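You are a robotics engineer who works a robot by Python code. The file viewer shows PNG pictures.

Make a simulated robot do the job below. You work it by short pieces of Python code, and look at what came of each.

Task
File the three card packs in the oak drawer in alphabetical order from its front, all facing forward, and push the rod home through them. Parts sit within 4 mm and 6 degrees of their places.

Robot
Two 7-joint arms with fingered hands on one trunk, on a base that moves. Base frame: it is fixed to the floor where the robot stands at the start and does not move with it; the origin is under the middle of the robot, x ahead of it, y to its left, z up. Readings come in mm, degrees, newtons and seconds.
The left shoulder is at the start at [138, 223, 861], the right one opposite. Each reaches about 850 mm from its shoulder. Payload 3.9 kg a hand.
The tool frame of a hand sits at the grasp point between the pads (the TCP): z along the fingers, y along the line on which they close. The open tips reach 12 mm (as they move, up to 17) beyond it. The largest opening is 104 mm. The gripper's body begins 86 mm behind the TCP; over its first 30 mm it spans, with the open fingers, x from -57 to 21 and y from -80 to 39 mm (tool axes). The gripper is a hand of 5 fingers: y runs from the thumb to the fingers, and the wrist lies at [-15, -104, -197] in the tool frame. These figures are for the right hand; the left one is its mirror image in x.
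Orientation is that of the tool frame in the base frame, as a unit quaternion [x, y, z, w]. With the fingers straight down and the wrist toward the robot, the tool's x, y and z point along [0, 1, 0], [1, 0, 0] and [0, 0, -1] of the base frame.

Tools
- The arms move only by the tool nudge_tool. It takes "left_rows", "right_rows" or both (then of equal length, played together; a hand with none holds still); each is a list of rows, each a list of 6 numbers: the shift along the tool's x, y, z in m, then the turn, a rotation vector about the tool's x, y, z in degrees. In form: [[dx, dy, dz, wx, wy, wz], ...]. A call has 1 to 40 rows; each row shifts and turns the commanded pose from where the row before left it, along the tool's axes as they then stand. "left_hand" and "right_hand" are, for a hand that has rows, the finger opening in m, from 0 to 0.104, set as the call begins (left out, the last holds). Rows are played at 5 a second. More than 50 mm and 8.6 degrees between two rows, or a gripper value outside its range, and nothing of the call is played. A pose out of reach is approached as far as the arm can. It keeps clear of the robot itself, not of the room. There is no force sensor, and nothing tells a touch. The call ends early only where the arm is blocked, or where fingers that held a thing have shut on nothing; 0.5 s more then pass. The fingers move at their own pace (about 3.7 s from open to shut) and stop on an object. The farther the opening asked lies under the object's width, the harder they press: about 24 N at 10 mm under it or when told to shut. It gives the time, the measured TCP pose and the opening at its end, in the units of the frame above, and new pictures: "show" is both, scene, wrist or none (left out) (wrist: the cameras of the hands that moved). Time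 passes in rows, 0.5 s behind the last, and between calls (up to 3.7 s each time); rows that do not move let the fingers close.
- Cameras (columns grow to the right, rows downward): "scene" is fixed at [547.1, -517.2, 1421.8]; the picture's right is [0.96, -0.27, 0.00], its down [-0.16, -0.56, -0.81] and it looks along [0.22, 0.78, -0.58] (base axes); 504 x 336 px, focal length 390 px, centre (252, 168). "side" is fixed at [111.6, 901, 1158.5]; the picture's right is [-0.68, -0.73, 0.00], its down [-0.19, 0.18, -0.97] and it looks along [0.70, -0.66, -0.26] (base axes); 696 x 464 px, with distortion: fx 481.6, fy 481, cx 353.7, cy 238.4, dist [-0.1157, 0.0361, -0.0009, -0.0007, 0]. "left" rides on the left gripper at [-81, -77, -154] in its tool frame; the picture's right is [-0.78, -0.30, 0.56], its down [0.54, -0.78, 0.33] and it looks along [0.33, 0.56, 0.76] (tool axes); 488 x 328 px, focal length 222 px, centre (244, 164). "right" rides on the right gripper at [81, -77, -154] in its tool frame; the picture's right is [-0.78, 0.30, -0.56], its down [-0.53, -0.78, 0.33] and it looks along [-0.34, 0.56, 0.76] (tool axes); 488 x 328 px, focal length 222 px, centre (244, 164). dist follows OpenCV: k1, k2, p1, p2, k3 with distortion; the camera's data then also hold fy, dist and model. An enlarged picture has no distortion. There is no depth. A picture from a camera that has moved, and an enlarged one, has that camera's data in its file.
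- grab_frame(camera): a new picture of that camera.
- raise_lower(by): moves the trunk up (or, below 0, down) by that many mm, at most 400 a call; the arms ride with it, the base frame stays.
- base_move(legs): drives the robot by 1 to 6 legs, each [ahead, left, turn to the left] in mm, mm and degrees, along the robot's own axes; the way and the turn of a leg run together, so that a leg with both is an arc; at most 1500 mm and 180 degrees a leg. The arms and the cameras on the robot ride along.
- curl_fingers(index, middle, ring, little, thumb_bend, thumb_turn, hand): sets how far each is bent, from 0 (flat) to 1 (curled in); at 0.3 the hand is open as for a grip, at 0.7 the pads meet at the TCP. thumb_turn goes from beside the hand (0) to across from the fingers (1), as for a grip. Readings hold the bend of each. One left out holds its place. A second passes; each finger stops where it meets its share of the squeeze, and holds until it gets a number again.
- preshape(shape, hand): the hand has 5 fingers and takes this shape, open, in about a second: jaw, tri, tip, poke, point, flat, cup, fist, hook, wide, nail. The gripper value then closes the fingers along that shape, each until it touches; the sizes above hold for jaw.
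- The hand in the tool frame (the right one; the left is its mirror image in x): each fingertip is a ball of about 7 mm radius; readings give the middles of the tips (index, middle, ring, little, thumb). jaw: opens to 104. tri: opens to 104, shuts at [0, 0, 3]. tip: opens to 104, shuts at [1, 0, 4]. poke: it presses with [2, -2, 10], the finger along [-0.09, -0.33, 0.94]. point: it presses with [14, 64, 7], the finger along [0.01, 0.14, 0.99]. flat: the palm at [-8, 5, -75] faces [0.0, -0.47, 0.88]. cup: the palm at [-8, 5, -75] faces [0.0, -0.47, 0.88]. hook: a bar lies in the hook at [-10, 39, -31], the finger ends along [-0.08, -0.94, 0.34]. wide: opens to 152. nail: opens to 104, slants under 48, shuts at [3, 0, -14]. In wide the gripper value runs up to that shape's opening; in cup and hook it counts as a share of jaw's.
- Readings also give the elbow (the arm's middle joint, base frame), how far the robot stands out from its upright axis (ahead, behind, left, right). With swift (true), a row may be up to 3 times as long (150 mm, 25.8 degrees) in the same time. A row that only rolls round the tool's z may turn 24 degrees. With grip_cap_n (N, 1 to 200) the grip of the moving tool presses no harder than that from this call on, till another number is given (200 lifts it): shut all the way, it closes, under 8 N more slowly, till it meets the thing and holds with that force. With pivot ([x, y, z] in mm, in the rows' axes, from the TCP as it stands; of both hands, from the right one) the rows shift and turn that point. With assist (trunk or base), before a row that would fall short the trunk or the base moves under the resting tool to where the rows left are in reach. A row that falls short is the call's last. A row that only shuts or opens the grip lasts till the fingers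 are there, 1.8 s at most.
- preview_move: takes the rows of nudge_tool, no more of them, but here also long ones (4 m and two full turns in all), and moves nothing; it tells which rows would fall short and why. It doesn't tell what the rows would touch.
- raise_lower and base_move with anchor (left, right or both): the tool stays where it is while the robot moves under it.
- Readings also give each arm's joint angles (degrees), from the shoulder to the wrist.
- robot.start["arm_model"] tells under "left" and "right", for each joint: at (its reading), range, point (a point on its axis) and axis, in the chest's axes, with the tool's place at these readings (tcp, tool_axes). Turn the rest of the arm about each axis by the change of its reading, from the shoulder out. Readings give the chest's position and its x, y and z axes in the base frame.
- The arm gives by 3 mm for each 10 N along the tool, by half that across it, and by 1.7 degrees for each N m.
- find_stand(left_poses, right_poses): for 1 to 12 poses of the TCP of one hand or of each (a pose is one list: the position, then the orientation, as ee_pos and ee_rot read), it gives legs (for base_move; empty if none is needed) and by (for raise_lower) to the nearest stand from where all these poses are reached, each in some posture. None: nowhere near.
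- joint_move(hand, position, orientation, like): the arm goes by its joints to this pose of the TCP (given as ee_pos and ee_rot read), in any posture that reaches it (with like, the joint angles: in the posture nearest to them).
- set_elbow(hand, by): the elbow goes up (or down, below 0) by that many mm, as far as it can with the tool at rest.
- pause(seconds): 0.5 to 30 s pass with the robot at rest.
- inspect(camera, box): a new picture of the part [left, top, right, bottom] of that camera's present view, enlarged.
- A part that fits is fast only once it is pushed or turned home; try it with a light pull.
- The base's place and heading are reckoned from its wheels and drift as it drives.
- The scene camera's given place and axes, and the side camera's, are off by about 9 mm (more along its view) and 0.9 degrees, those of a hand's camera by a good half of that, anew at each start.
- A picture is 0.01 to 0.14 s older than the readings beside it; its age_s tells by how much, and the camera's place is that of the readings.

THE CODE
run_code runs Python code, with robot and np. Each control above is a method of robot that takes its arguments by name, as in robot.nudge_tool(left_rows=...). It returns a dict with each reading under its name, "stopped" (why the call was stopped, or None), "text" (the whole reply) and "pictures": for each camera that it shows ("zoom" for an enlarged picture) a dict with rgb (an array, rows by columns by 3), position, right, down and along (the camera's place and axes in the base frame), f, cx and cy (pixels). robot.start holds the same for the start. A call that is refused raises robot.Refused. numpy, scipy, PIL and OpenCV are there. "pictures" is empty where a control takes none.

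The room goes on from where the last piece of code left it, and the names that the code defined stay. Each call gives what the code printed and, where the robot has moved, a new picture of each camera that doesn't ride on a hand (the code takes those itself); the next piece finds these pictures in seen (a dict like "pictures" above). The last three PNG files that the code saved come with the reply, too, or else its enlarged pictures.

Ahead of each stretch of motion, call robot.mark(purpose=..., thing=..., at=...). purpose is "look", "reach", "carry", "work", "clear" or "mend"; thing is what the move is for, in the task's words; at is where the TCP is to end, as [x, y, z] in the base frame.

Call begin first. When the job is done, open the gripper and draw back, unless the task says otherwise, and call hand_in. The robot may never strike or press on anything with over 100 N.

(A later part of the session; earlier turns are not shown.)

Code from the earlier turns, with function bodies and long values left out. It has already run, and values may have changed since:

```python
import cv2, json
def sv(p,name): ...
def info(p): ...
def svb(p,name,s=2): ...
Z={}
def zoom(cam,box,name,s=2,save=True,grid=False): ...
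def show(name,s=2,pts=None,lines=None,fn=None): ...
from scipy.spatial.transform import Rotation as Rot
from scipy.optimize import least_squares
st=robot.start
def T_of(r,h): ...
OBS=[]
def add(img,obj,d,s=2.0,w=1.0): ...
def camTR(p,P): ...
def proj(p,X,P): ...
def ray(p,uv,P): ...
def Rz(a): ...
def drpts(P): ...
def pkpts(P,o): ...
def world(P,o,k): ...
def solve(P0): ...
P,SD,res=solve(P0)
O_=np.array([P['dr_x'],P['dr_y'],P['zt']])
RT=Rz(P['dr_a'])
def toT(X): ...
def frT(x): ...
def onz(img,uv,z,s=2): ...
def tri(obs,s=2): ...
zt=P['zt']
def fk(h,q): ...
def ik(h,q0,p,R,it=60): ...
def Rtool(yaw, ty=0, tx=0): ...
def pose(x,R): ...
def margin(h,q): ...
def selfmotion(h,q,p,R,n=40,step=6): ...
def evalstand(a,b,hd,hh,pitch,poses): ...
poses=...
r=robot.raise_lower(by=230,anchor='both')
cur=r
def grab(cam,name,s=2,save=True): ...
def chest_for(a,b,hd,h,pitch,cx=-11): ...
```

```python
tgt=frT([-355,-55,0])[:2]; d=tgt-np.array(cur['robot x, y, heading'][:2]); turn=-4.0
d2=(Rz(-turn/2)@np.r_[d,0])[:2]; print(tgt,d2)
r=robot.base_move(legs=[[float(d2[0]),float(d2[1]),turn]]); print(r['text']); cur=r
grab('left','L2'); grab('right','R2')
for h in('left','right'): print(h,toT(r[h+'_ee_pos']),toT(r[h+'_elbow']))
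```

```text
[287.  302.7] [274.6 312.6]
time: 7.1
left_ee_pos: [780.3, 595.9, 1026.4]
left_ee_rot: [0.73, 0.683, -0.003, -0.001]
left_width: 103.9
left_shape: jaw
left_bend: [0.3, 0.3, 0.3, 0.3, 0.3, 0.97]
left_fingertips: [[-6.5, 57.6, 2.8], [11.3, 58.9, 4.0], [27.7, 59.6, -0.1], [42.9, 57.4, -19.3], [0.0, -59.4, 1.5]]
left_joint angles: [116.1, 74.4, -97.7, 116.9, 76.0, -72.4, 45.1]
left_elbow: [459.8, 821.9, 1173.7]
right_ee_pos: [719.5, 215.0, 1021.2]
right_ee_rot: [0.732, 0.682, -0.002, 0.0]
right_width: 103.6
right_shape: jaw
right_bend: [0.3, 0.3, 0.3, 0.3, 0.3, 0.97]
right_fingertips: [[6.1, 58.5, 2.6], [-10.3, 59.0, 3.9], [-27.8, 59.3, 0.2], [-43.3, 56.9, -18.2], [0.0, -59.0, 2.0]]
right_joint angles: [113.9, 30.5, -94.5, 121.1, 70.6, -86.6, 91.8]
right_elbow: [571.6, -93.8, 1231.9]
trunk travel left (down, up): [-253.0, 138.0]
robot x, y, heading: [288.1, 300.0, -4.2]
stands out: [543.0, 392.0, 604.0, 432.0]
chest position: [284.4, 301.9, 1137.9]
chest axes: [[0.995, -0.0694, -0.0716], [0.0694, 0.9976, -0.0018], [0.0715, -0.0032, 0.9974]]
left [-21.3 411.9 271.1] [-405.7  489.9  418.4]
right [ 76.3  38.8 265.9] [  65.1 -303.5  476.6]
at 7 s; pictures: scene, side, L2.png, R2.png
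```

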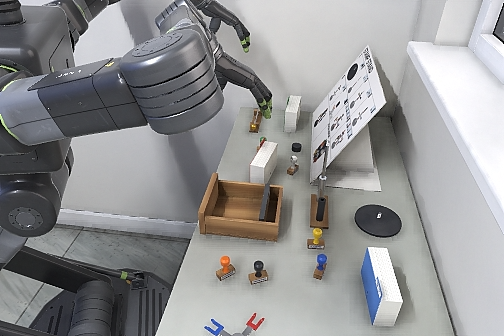

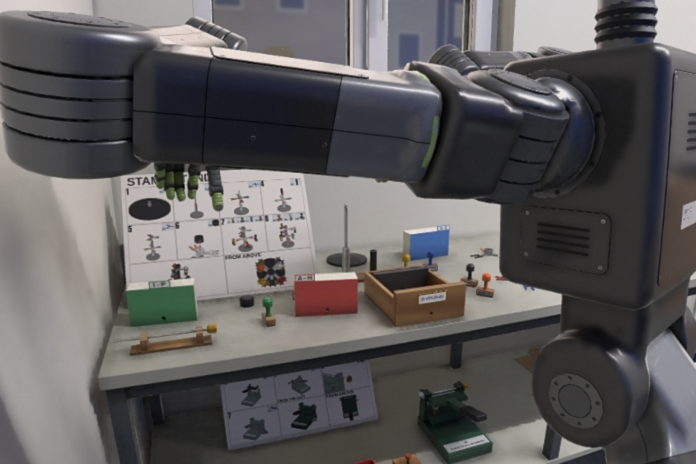

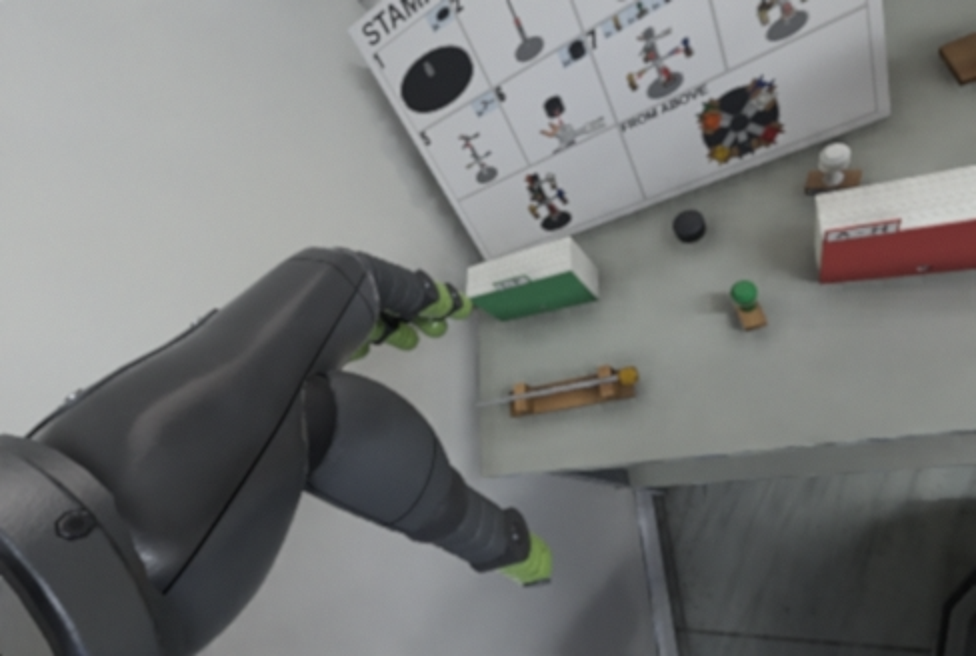

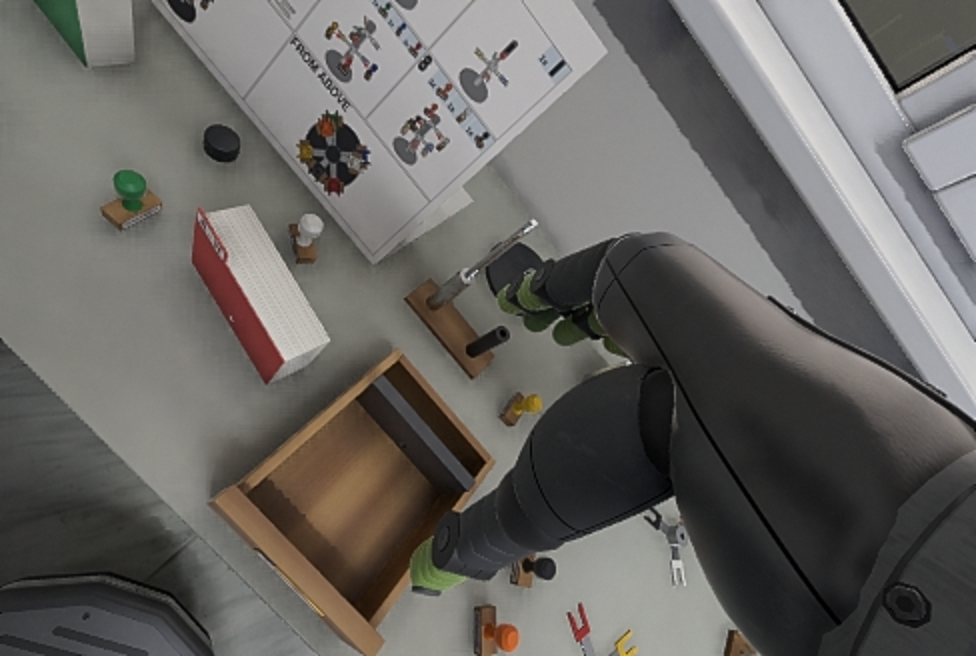

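```python
for n,c,b in [('l2_g','left',[200,112,356,217]),('r2_dr','right',[60,168,298,328]),('r2_red','right',[55,96,205,197])]:
    p=zoom(c,b,n); print(n,p['rgb'].shape,p['f'],p['cx'],p['cy'])
p=zoom('left',[368,70,488,151],'l2_red',save=False)
```

```text
l2_g (328, 488, 3) 694.9 137.8 162.4
r2_dr (328, 488, 3) 456.0 377.2 -8.2
r2_red (328, 488, 3) 722.4 614.2 220.8
at 7 s; pictures: l2_g.png, r2_dr.png, r2_red.png
```

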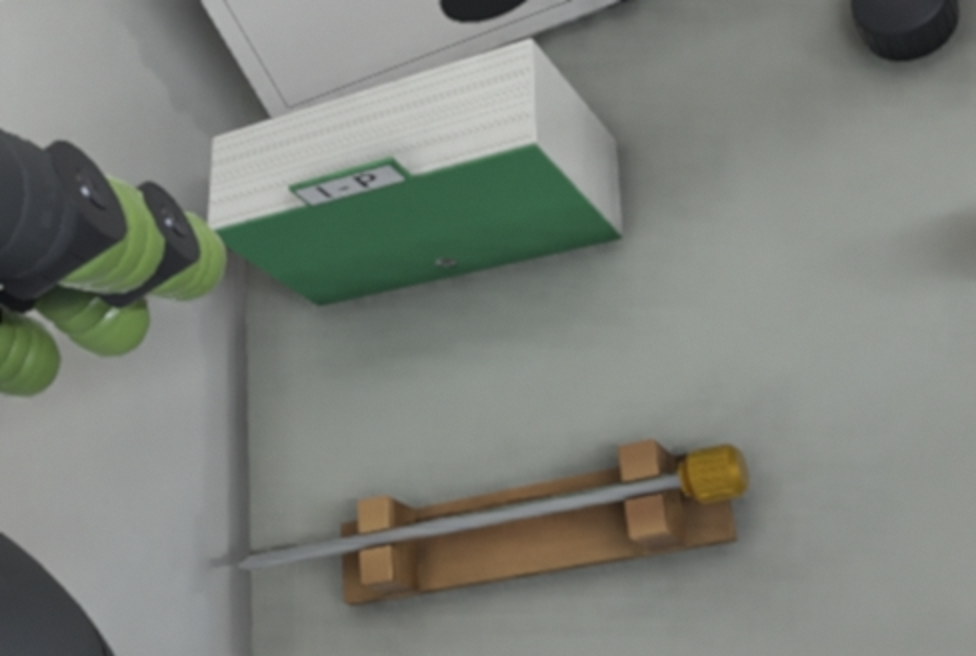

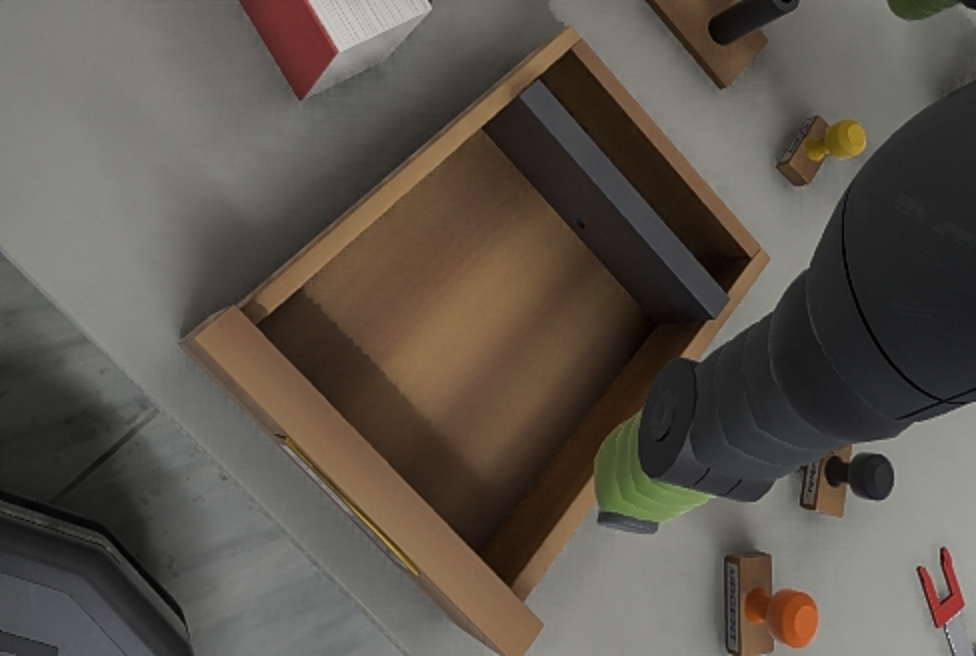

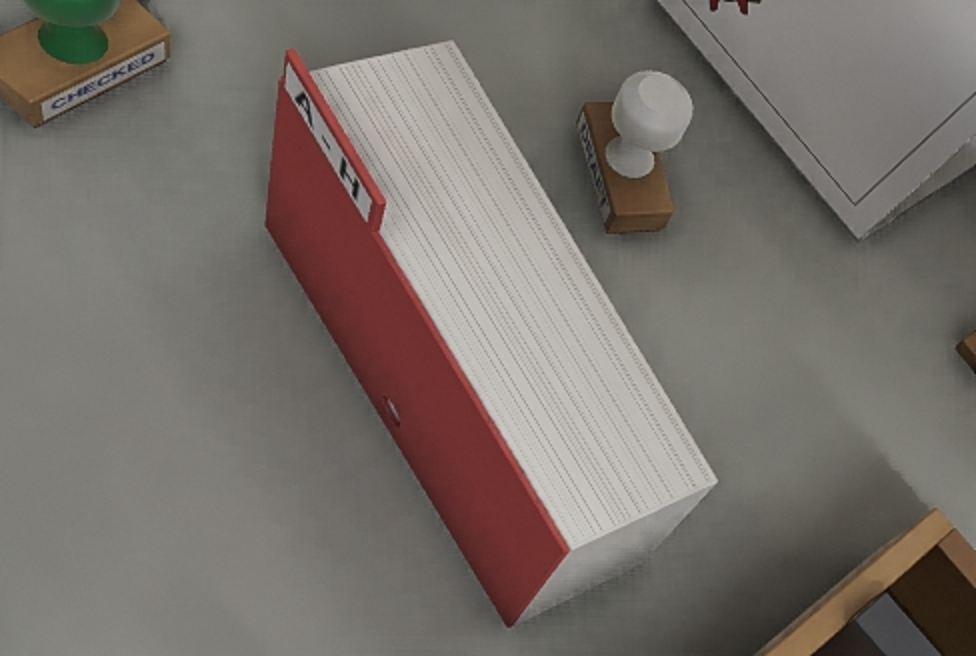

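```python
for n,p in Z.items():
    p['stn']=None
    if p['cam'] in('left','right'): p['stn']=p['cam'][0]+('2' if n[1]=='2' else '0')
add('l2_g','green',dict(TFR=(537,144),TBR=(532,39),TBL=(213,138),BFL=(319,305),BFR=(623,237),hole=(446,262)))
add('r2_dr','dr',dict(FTL=(195,338),BTL=(234,305),BTR=(543,626),FBL=(180,342),wLbo=(571,27),wRbo=(769,258),fFL=(521,96),fBL=(538,79),fFR=(714,319),fBR=(729,298),fbL=(482,128),fhole=(581,224)))
add('r2_red','red',dict(TFR=(567,552),TBR=(717,481),TBL=(454,41),BFL=(265,224),BFR=(508,628),hole=(391,411)))
add('L2','red',dict(TBL=(816,195),BFL=(820,282)),w=0.5)
add('R2','green',dict(BFR=(87,67)),w=0.5)
def camTR(p,P):
    c=p['cam']
    if '_R' not in p:
        R=np.array([p['right'],p['down'],p['along']]).T; u,_,vt=np.linalg.svd(R); p['_R']=u@vt
    R=p['_R']; t=np.array(p['position'])+R@np.array([P[c+'0'],P[c+'1'],P[c+'2']])
    R=R@cv2.Rodrigues(np.radians([P[c+'3'],P[c+'4'],P[c+'5']]))[0]
    s=p.get('stn')
    if s and 'n'+s+'_0' in P:
        dR=cv2.Rodrigues(np.radians([P[f'n{s}_{i}'] for i in (3,4,5)]))[0]
        piv=t+R@PIV[c]
        t=piv+dR@(t-piv)+np.array([P[f'n{s}_{i}'] for i in (0,1,2)]); R=dR@R
    if (s is None or s[1:]=='0') and 'Ex' in P:
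        a=np.radians(P['Ea']); E=np.array([[np.cos(a),-np.sin(a),0],[np.sin(a),np.cos(a),0],[0,0,1]]); c0=np.array([288,300,0.])
        t=c0+E@(t-c0)+np.array([P['Ex'],P['Ey'],0]); R=E@R
    return t,R
PIV={}
for h,n in(('left','L2'),('right','R2')):
    p=Z[n]; R=np.array([p['right'],p['down'],p['along']]).T; PIV[h]=(np.array(cur[h+'_ee_pos'])-p['position'])@R
    t,Rt=T_of(cur,h); print(h,(p['position']-t)@Rt, (Z[n[0]+'0']['position']-T_of(st,h)[0])@T_of(st,h)[1])
EOBS=[]
def objpts(P,o):
    d=drpts(P) if o.startswith('dr') else pkpts(P,o)
    R=Rz(P[o+'_a']); t=np.array([P[o+'_x'],P[o+'_y'],P['zt']+(P['fl'] if o in INDR else 0)])
    return {k:R@np.array(v)+t for k,v in d.items()}
INDR=set()
def solve(P0,free=None):
    P0=dict(P0)
    for k in ('Ex','Ey','Ea'): P0.setdefault(k,0.)
    imgs=sorted({o[0] for o in OBS}|{o[0] for o in EOBS}); objs=sorted({o[1] for o in OBS}|{o[1] for o in EOBS})
    stns=sorted({Z[i]['stn'] for i in imgs if Z[i]['stn']})
    for s in stns:
        for i in range(6): P0.setdefault(f'n{s}_{i}',0.)
    ks=list(P0) if free is None else free
    def f(x):
        P=dict(P0); P.update(zip(ks,x)); r=[]
        C={i:camTR(Z[i],P) for i in imgs}; Wd={o:objpts(P,o) for o in objs}
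        def pj(i,X):
            t,R=C[i];q=(X-t)@R;p=Z[i]; return np.array([p['f']*q[0]/q[2]+p['cx'],p['f']*q[1]/q[2]+p['cy']])
        for img,o,k,uv,w in OBS: r.extend((pj(img,Wd[o][k])-uv)*w/0.7)
        for img,o,ka,kb,uvs,w in EOBS:
            a=pj(img,Wd[o][ka]);b=pj(img,Wd[o][kb]);d=(b-a)/np.hypot(*(b-a)); r.extend(((uvs-a)@np.array([-d[1],d[0]]))*w/0.5)
        for c in ['scene','side','left','right']:
            s=1 if c in('scene','side') else 0.55
            r+=[P[c+'0']/(5*s),P[c+'1']/(5*s),P[c+'2']/(8*s)]+[P[c+str(i)]/(0.52*s) for i in (3,4,5)]
        for s in stns: r+=[P[f'n{s}_{i}']/(0.5 if i<3 else 0.12) for i in range(6)]
        r+=[P['Ex']/10,P['Ey']/10,P['Ea']/1]
        return np.array(r)
    s=least_squares(f,[P0[k] for k in ks],x_scale='jac',loss='soft_l1',f_scale=1.5,max_nfev=25)
    C=np.linalg.pinv(s.jac.T@s.jac); P=dict(P0); P.update(zip(ks,s.x))
    return P,dict(zip(ks,np.sqrt(np.diag(C)))),s.fun
def report(th=2.5):
    print(' | '.join(f'{k} {P[k]:.2f}~{SD.get(k,0):.2f}' for k in P if k[0]!='n'))
    print('rms',np.sqrt(np.mean(res**2)))
    for i,ob in enumerate(OBS):
        e=res[2*i:2*i+2]
        if np.hypot(*e)>th: print(ob[:3],e.round(1))
_drpts=drpts
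def drpts(P):
    d=_drpts(P)
    for k in ('FBR','BBR','FBL','wRbb','wLbb'): d[k]=d[k][:2]+(P['foot'],)
    return d
P['foot']=1.
import time; t0=time.time(); P,SD,res=solve(P); report(); print(time.time()-t0)
```

```text
left [ -80.8  -78.1 -154.3] [ -82.1  -78.3 -153.1]
right [  83.3  -76.1 -154.6] [  82.6  -77.3 -153.8]
zt 752.93~3.75 | dr_x 640.45~2.50 | dr_y 213.90~2.52 | dr_a -23.59~0.21 | FW 150.43~0.96 | FH 70.96~0.51 | FT 13.48~0.19 | OW 143.70~0.94 | IW 129.72~1.20 | WH 53.00~0.40 | DL 180.65~1.16 | fa 136.50~0.88 | fT 11.41~0.25 | fH 61.09~0.44 | fW 128.06~0.83 | fl 7.95~0.51 | hz 20.02~0.33 | W 125.75~0.80 | H 75.25~0.49 | red_T 39.25~0.31 | green_T 39.09~0.36 | blue_T 39.24~0.37 | ph 11.78~0.21 | red_x 821.25~2.55 | red_y 329.57~2.25 | red_a -34.37~0.22 | green_x 1003.59~3.17 | green_y 595.39~2.66 | green_a -27.42~0.23 | blue_x 922.57~3.42 | blue_y -117.03~4.05 | blue_a -18.49~0.24 | scene0 -4.68~3.81 | scene1 6.79~2.74 | scene2 -0.98~4.68 | scene3 0.07~0.05 | scene4 0.07~0.16 | scene5 -0.54~0.11 | side0 0.39~3.56 | side1 0.48~2.77 | side2 -5.26~5.22 | side3 -0.25~0.04 | side4 -0.22~0.17 | side5 -0.04~0.05 | left0 -1.20~2.15 | left1 -1.20~2.11 | left2 -4.33~2.76 | left3 0.28~0.17 | left4 0.39~0.15 | left5 0.09~0.17 | right0 -0.46~2.08 | right1 -1.17~2.11 | right2 4.21~2.87 | right3 0.05~0.14 | right4 -0.28~0.13 | right5 -0.25~0.16 | foot 2.03~0.23 | Ex 6.41~2.09 | Ey 2.98~2.40 | Ea 0.12~0.13
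rms 0.7120837051764678
('s_dr', 'dr', 'holeI') [0.6 3. ]
('r2_dr', 'dr', 'fbL') [-3.1 -3.4]
2.365776538848877
at 7 s; pictures: none, as the robot has not moved
```

```python
from scipy.interpolate import PchipInterpolator
def setT():
    global O_,RT,zt
    O_=np.array([P['dr_x'],P['dr_y'],P['zt']]); RT=Rz(P['dr_a']); zt=P['zt']
setT()
CMD={h:T_of(cur,h) for h in('left','right')}
def dense(h,wps):
    p0,R0=CMD[h]; ps=[p0]+[np.array(w[0],float) for w in wps]; Rs=[R0]+[w[1] for w in wps]
    rv=np.array([Rot.from_matrix(R@R0.T).as_rotvec() for R in Rs]); ps=np.array(ps)
    u=np.r_[0,np.cumsum([max(np.linalg.norm(ps[i+1]-ps[i]),5*np.degrees(np.linalg.norm(rv[i+1]-rv[i])),1e-3) for i in range(len(wps))])]
    uu=np.linspace(0,u[-1],600)
    Pd=PchipInterpolator(u,(ps-O_)@RT)(uu)@RT.T+O_; Rd=Rot.from_rotvec(PchipInterpolator(u,rv)(uu))*Rot.from_matrix(R0)
    return Pd,Rd
def plan(h,wps,v=40,w=7.5,n=None,vend=None):
    Pd,Rd=dense(h,wps); dl=np.linalg.norm(np.diff(Pd,axis=0),axis=1); da=np.degrees((Rd[1:]*Rd[:-1].inv()).magnitude())
    c=np.maximum(dl/v,da/w)+1e-9; s=np.r_[0,np.cumsum(c)]; sm=(s[1:]+s[:-1])/2
    sp=np.minimum(1,np.sqrt(np.minimum(sm,s[-1]-sm)/1.3+0.02)); tt=np.r_[0,np.cumsum(c/sp)]
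    N=n or max(1,int(np.ceil(tt[-1])))
    idx=np.interp(np.linspace(0,tt[-1],N+1),tt,np.arange(len(tt))).round().astype(int)
    rows=[]
    for i,j in zip(idx[:-1],idx[1:]):
        Ri=Rd[int(i)].as_matrix(); rows.append([float(x) for x in np.r_[Ri.T@(Pd[j]-Pd[i])/1000,np.degrees((Rd[int(i)].inv()*Rd[int(j)]).as_rotvec())]])
    return rows
STN=[2]
def state(r=None):
    r=r or cur
    for h in('left','right'):
        t,R=T_of(r,h)
        print(h,'T',toT(t),'err',(t-CMD[h][0])@RT,np.round(np.degrees(Rot.from_matrix(R@CMD[h][1].T).as_rotvec())@RT,2).tolist(),'w',r[h+'_width'],'elbow',toT(r[h+'_elbow']).round(),'q',np.round(r[h+'_joint angles']))
    print('t',r['time'],'chest',r['chest position'],'base',r['robot x, y, heading'],'stopped',r['stopped'])
def go(left=None,right=None,v=40,w=7.5,preview=False,pad=0,**kw):
    global cur
    wp={h:x for h,x in(('left',left),('right',right)) if x}
    n=max(len(plan(h,x,v,w)) for h,x in wp.items())
    rows={h+'_rows':plan(h,x,v,w,n)+[[0.]*6]*pad for h,x in wp.items()}
    pv=robot.preview_move(**rows)['text']
    if preview or not pv.startswith('every row is in reach'): print(n,'rows; PREVIEW ONLY:',pv); return None
    cur=robot.nudge_tool(**rows,**kw); STN[0]+=1
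    for h,x in wp.items(): CMD[h]=(np.array(x[-1][0],float),x[-1][1])
    print(n,'rows'); state()
    if cur['stopped']: print(cur['text'])
    return cur
_zoom=zoom
def zoom(cam,box,name,s=2,save=True):
    p=_zoom(cam,box,name,s,save); p['stn']=cam[0]+str(STN[0]) if cam in('left','right') else None; p['r']=cur; return p
_grab=grab
def grab(cam,name,s=2,save=True):
    p=_grab(cam,name,s,save); p['stn']=cam[0]+str(STN[0]) if cam in('left','right') else None; p['r']=cur; return p
def objT(o): return toT([P[o+'_x'],P[o+'_y'],zt]),P[o+'_a']-P['dr_a']
for o in('red','green','blue'): print(o,objT(o))
g,ga=objT('green')
robot.mark(purpose='reach',thing='card pack I-P',at=[float(v) for v in frT([g[0],g[1],54])])
go(left=[(frT([g[0]-6,g[1]-6,128]),Rtool(ga))],right=[(frT([210,-190,235]),Rtool(92,-15))],left_hand=0.072)
grab('left','L3'); grab('right','R3')
```

```text
red (array([119.4, 178.4,   0. ]), np.float64(-10.775916457010009))
green (array([180.1, 494.9,   0. ]), np.float64(-3.8282256491516407))
blue (array([ 391. , -190.4,    0. ]), np.float64(5.097518558830128))
12 rows
left T [175.  486.  131.6] err [ 0.8 -2.9  3.6] [0.0, 0.0, 0.09] w 72.3 elbow [-223.  434.  364.] q [ 89.  41. -92.  50. 102. -48. -19.]
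right T [ 212.5 -190.1  237.6] err [ 2.5 -0.1  2.6] [0.03, -0.08, 0.31] w 103.6 elbow [ -37. -508.  401.] q [102.  72. -91. 101. 111. -60. -53.]
t 10.7 chest [283.3, 299.1, 1139.8] base [288.1, 300.0, -4.2] stopped None
at 11 s; pictures: scene, side, L3.png, R3.png
```

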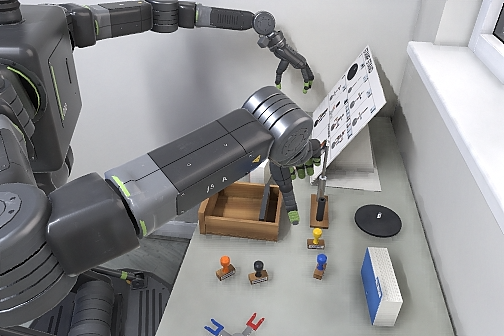

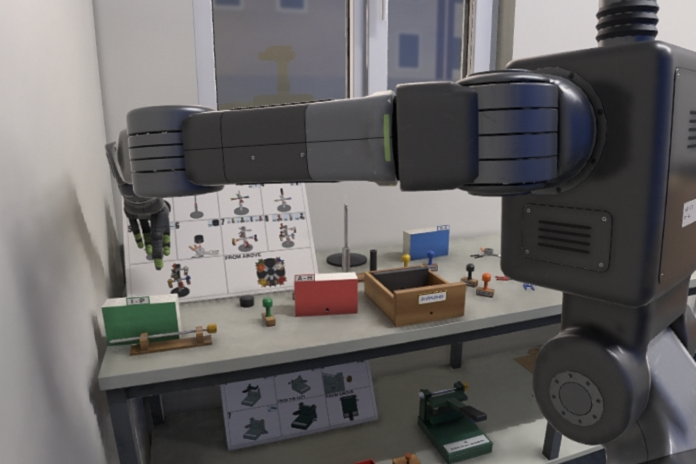

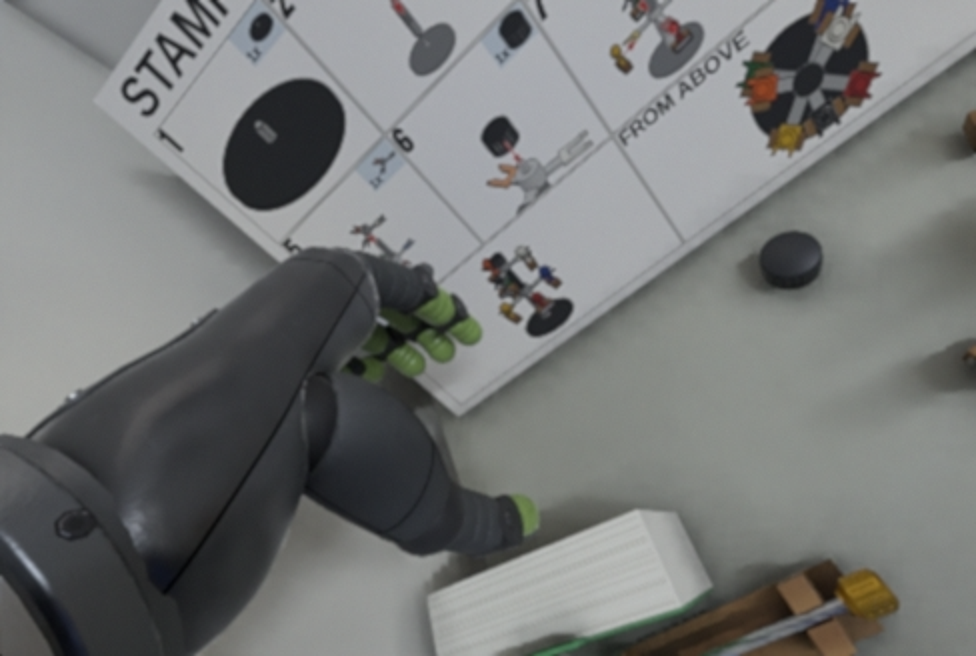

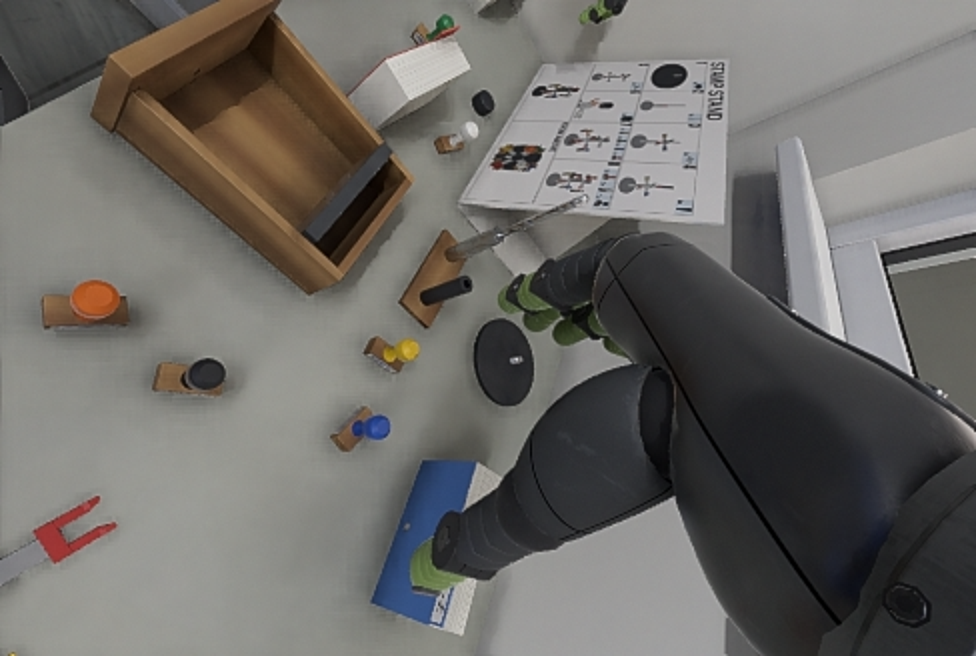

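```python
zoom('side',[92,282,224,369],'d3_g'); zoom('left',[200,200,460,328],'l3_g'); zoom('right',[200,0,330,87],'r3_g')
```

```text
at 11 s; pictures: d3_g.png, l3_g.png, r3_g.png
```

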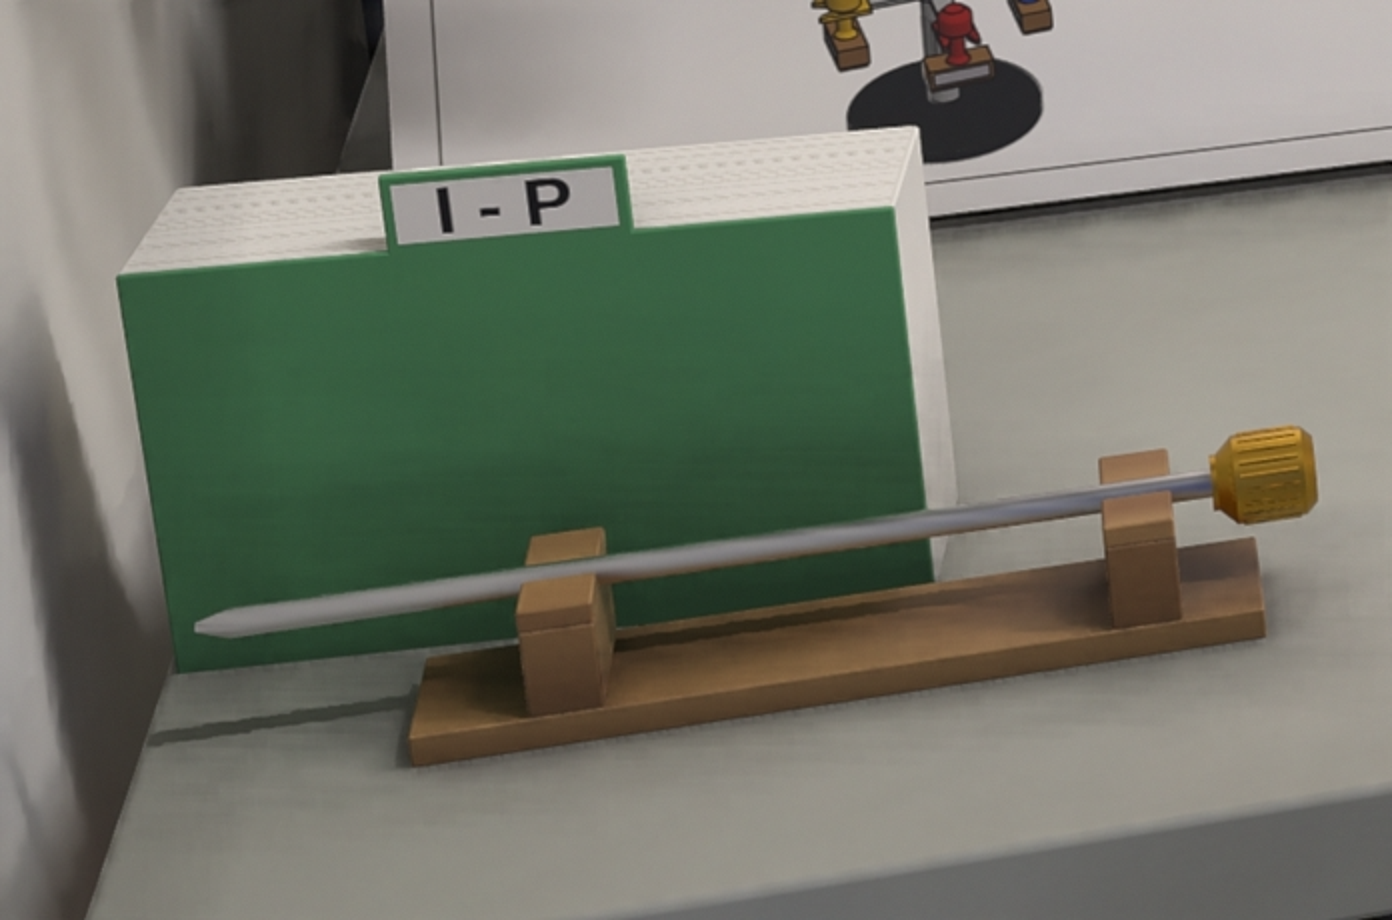

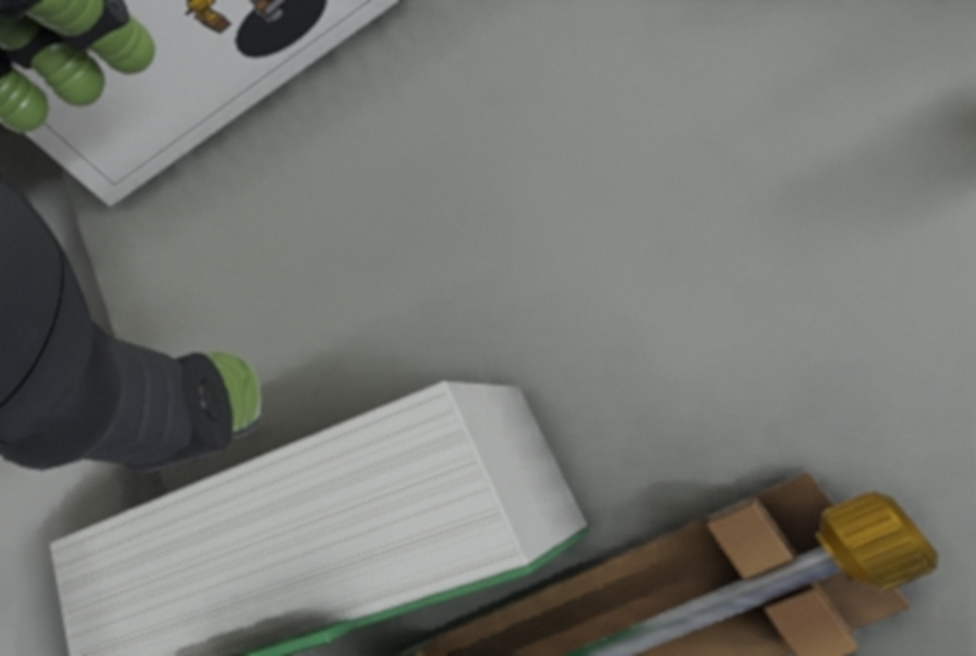

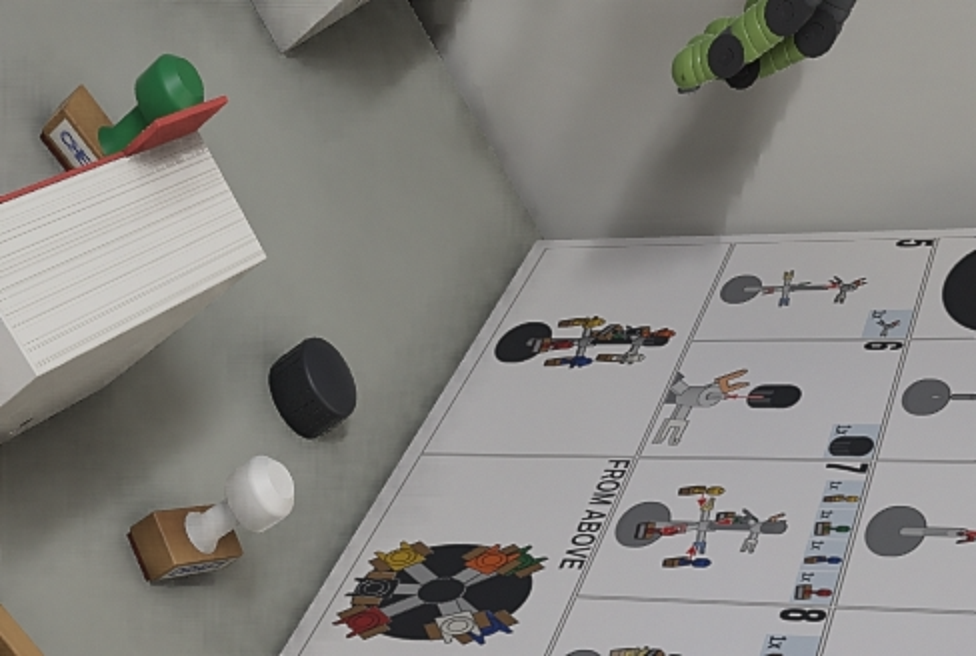

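```python
add('d3_g','green2',dict(TFL=(117,276),TFR=(895,206),BFL=(177,673),TBL=(178,189),TBR=(917,127)))
add('l3_g','green2',dict(TBR=(445,381),TBL=(51,544),BBR=(518,387),BFR=(587,531),TFR=(531,573)))
add('r3_g','green2',dict(BBR=(283,53)))
add('r3_g','red',dict(TBL=(266,257),TBR=(38,374)))
x=frT([110,525,0]); P.update(green2_x=x[0],green2_y=x[1],green2_a=P['green_a'])
zoom('right',[20,0,245,151],'r3_dr'); zoom('right',[150,222,305,326],'r3_b')
def overlay(name,objs,s=2):
    pts=[proj(Z[name],X,P) for o in objs for X in objpts(P,o).values()]
    show(name,s,pts=pts)
P,SD,res=solve(P); report(); setT(); print(objT('green2'))
overlay('r3_dr',['dr']); overlay('r3_b',['blue'])
```

```text
zt 750.93~2.76 | dr_x 638.31~1.41 | dr_y 211.03~1.18 | dr_a -23.74~0.17 | FW 151.15~0.63 | FH 71.29~0.36 | FT 13.55~0.18 | OW 144.38~0.63 | IW 130.32~1.03 | WH 53.23~0.31 | DL 181.47~0.77 | fa 137.14~0.59 | fT 11.46~0.24 | fH 61.36~0.31 | fW 128.67~0.56 | fl 7.95~0.50 | hz 20.10~0.31 | W 126.32~0.53 | H 75.58~0.33 | red_T 39.44~0.25 | green_T 39.48~0.26 | blue_T 39.42~0.32 | ph 11.83~0.20 | red_x 820.21~1.11 | red_y 326.79~1.17 | red_a -34.51~0.18 | green_x 1004.07~1.59 | green_y 593.34~2.09 | green_a -27.55~0.20 | blue_x 920.83~1.29 | blue_y -122.15~1.48 | blue_a -18.64~0.20 | scene0 -4.62~2.10 | scene1 9.15~2.08 | scene2 -5.90~3.18 | scene3 0.08~0.05 | scene4 0.12~0.14 | scene5 -0.50~0.10 | side0 0.06~3.15 | side1 1.28~2.53 | side2 -7.72~4.61 | side3 -0.25~0.04 | side4 -0.15~0.15 | side5 -0.02~0.05 | left0 -0.45~1.69 | left1 -0.91~1.85 | left2 -5.75~2.45 | left3 0.33~0.14 | left4 0.50~0.12 | left5 0.15~0.15 | right0 1.16~1.72 | right1 1.24~1.23 | right2 4.15~2.48 | right3 -0.03~0.12 | right4 -0.28~0.11 | right5 -0.23~0.14 | foot 2.03~0.23 | Ex 4.58~1.43 | Ey 2.50~1.71 | Ea 0.04~0.11 |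 green2_x 948.93~1.69 | green2_y 653.73~2.26 | green2_a -29.18~0.23
rms 0.7096703625039809
('s_dr', 'dr', 'holeI') [0.6 3.1]
('r2_dr', 'dr', 'fbL') [-3.1 -3.4]
(array([106.1, 530.3,   0. ]), np.float64(-5.444330115151065))
at 11 s; pictures: r3_dr.png, r3_b.png
```

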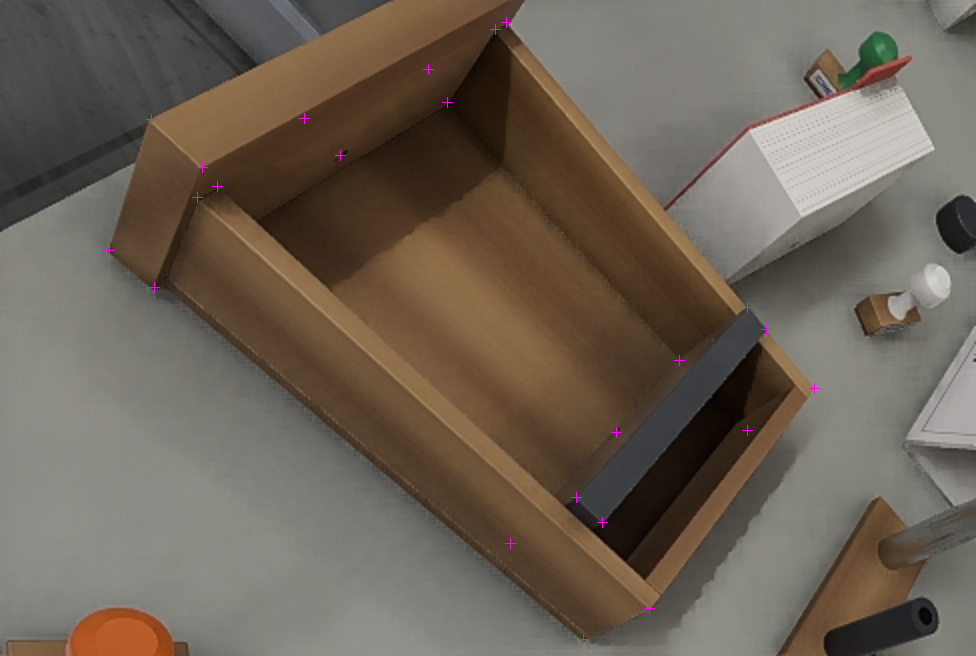

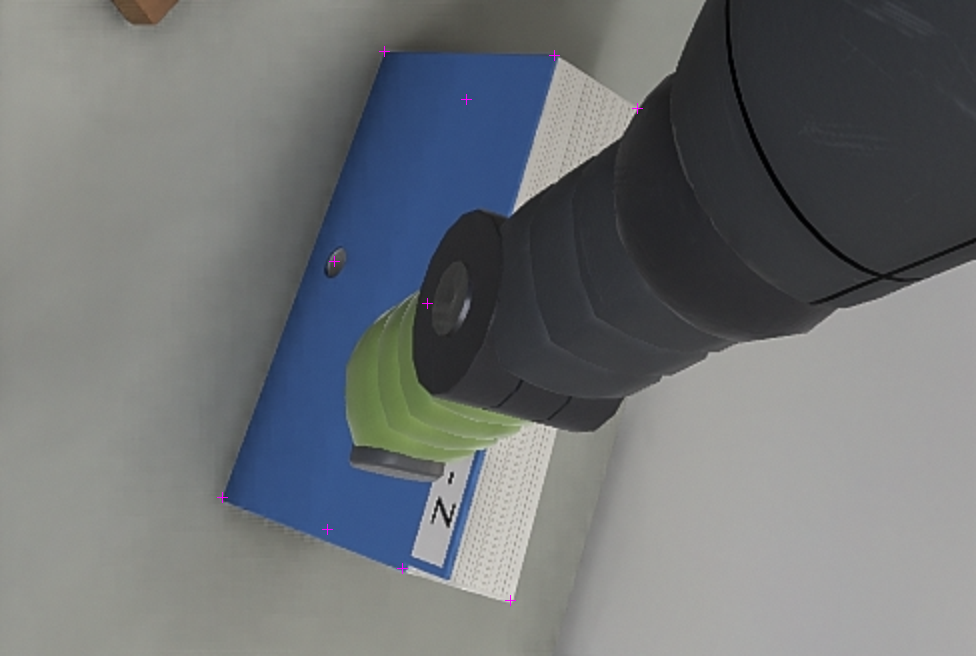

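```python
add('r3_dr','dr',dict(FTR=(152,119),BTR=(203,167),FBR=(111,251),BBR=(156,289),wRbo=(651,609),wRbb=(585,640),wLbo=(816,389),fFL=(748,310),fBL=(767,329),fFR=(577,499),fBR=(603,523)))
add('r3_b','blue',dict(BFL=(386,53),TFL=(556,56),BFR=(223,499),TFR=(404,570),TBR=(512,602),hole=(336,262)))
g,ga=objT('green2'); Rg=Rtool(ga,10); print(Rg.T@RT, toT(frT([g[0],517,51])+Rg@[15,-104,-197]))
gp=g+Rz(ga)@[0,-13,0]
robot.mark(purpose='reach',thing='card pack I-P',at=[float(v) for v in frT([gp[0],gp[1],51])])
go(left=[(frT([gp[0]+4,gp[1],116]),Rg),(frT([gp[0],gp[1],85]),Rg),(frT([gp[0],gp[1],50]),Rg)],v=28)
grab('left','L4'); zoom('side',[72,215,302,367],'d4_g')
```

```text
[[ 0.1  1.   0.2]
 [ 1.  -0.1  0. ]
 [ 0.   0.2 -1. ]] [  0.8 507.5 247.6]
7 rows
left T [106.  514.1  52.2] err [ 1.1 -3.2  2.2] [0.05, 0.09, -0.01] w 72.3 elbow [-288.  467.  346.] q [  84.   53. -100.   68.   87.  -33.  -10.]
right T [ 212.5 -187.2  240. ] err [ 1.2 -1.2  3. ] [0.03, -0.08, 0.31] w 103.6 elbow [ -33. -510.  400.] q [102.  72. -91. 101. 111. -60. -52.]
t 12.6 chest [283.0, 298.9, 1139.0] base [288.1, 300.0, -4.2] stopped None
at 13 s; pictures: scene, side, L4.png, d4_g.png
```

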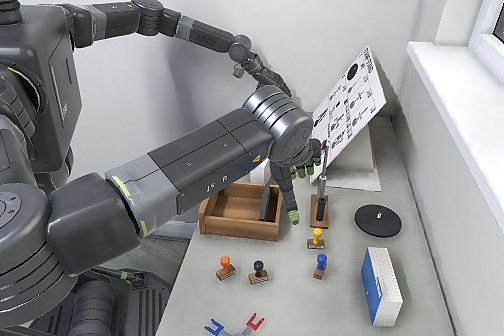

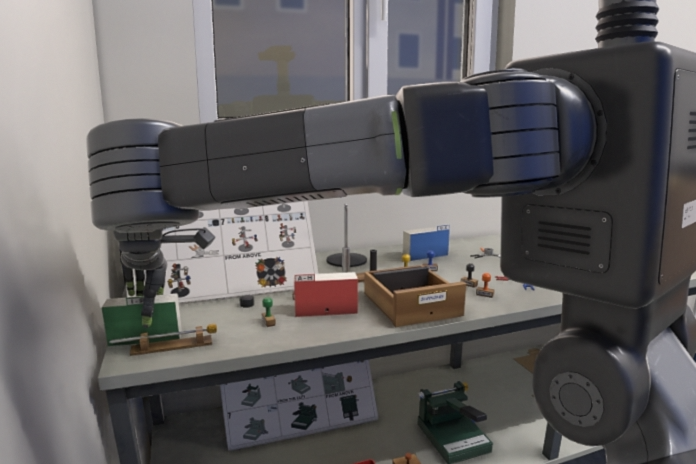

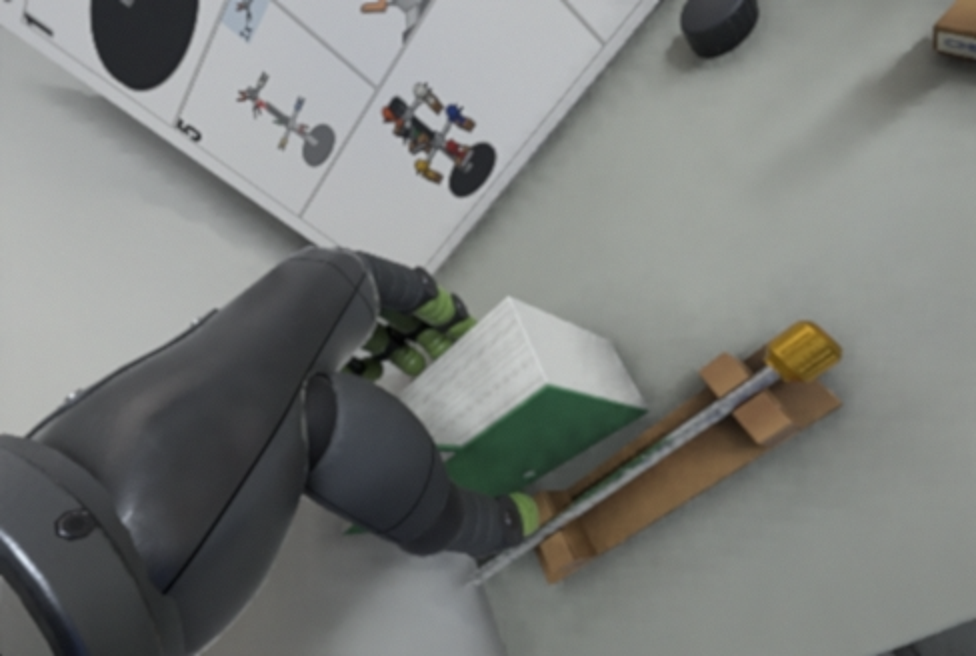

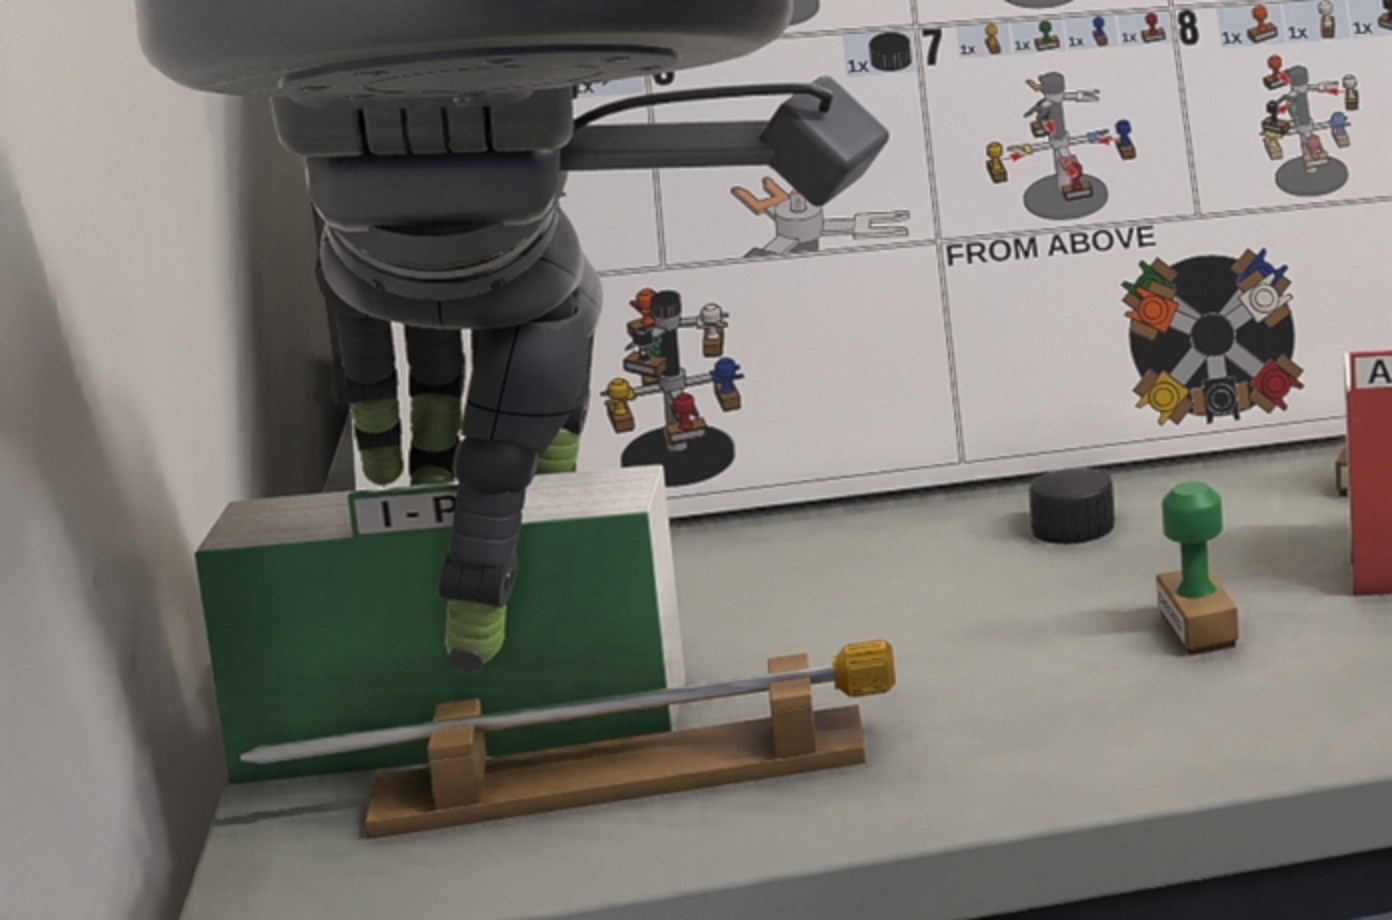

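```python
zoom('left',[190,142,430,303],'l4_g',save=False); overlay('l4_g',['green2'])
CMD['left']=(CMD['left'][0]+RT@[1,-3,2.8],CMD['left'][1]); CMD['right']=(CMD['right'][0]+RT@[1.8,-0.6,2.8],Rot.from_rotvec(RT@np.radians([0.03,-0.08,0.31])).as_matrix()@CMD['right'][1])
def grip(h,wd,n=1,**kw):
    global cur
    cur=robot.nudge_tool(**{h+'_rows':[[0.]*6]*n,h+'_hand':wd},**kw); STN[0]+=1; state(); print(cur[h+'_fingertips'],cur[h+'_bend'])
grip('left',0.028,2)
zoom('left',[190,142,430,303],'l5_g',save=False); overlay('l5_g',['green2'])
```

```text
left T [106.2 514.3  52.5] err [ 0.3 -0.  -0.3] [0.14, 0.04, -0.17] w 32.0 elbow [-288.  467.  346.] q [  84.   53. -100.   68.   87.  -33.  -10.]
right T [ 212.6 -187.2  239.9] err [-0.5 -0.6  0.1] [-0.0, -0.0, 0.0] w 103.6 elbow [ -33. -510.  400.] q [102.  72. -91. 101. 111. -60. -52.]
t 14.4 chest [283.1, 298.9, 1139.0] base [288.1, 300.0, -4.2] stopped None
[[-5.8, 24.1, 3.8], [11.8, 23.7, 3.5], [28.1, 22.7, 0.2], [41.6, 21.5, -12.2], [-0.4, -26.1, 3.6]] [0.57, 0.57, 0.58, 0.6, 0.56, 1.0]
at 14 s; pictures: scene, side, l4_g.png, l5_g.png
```

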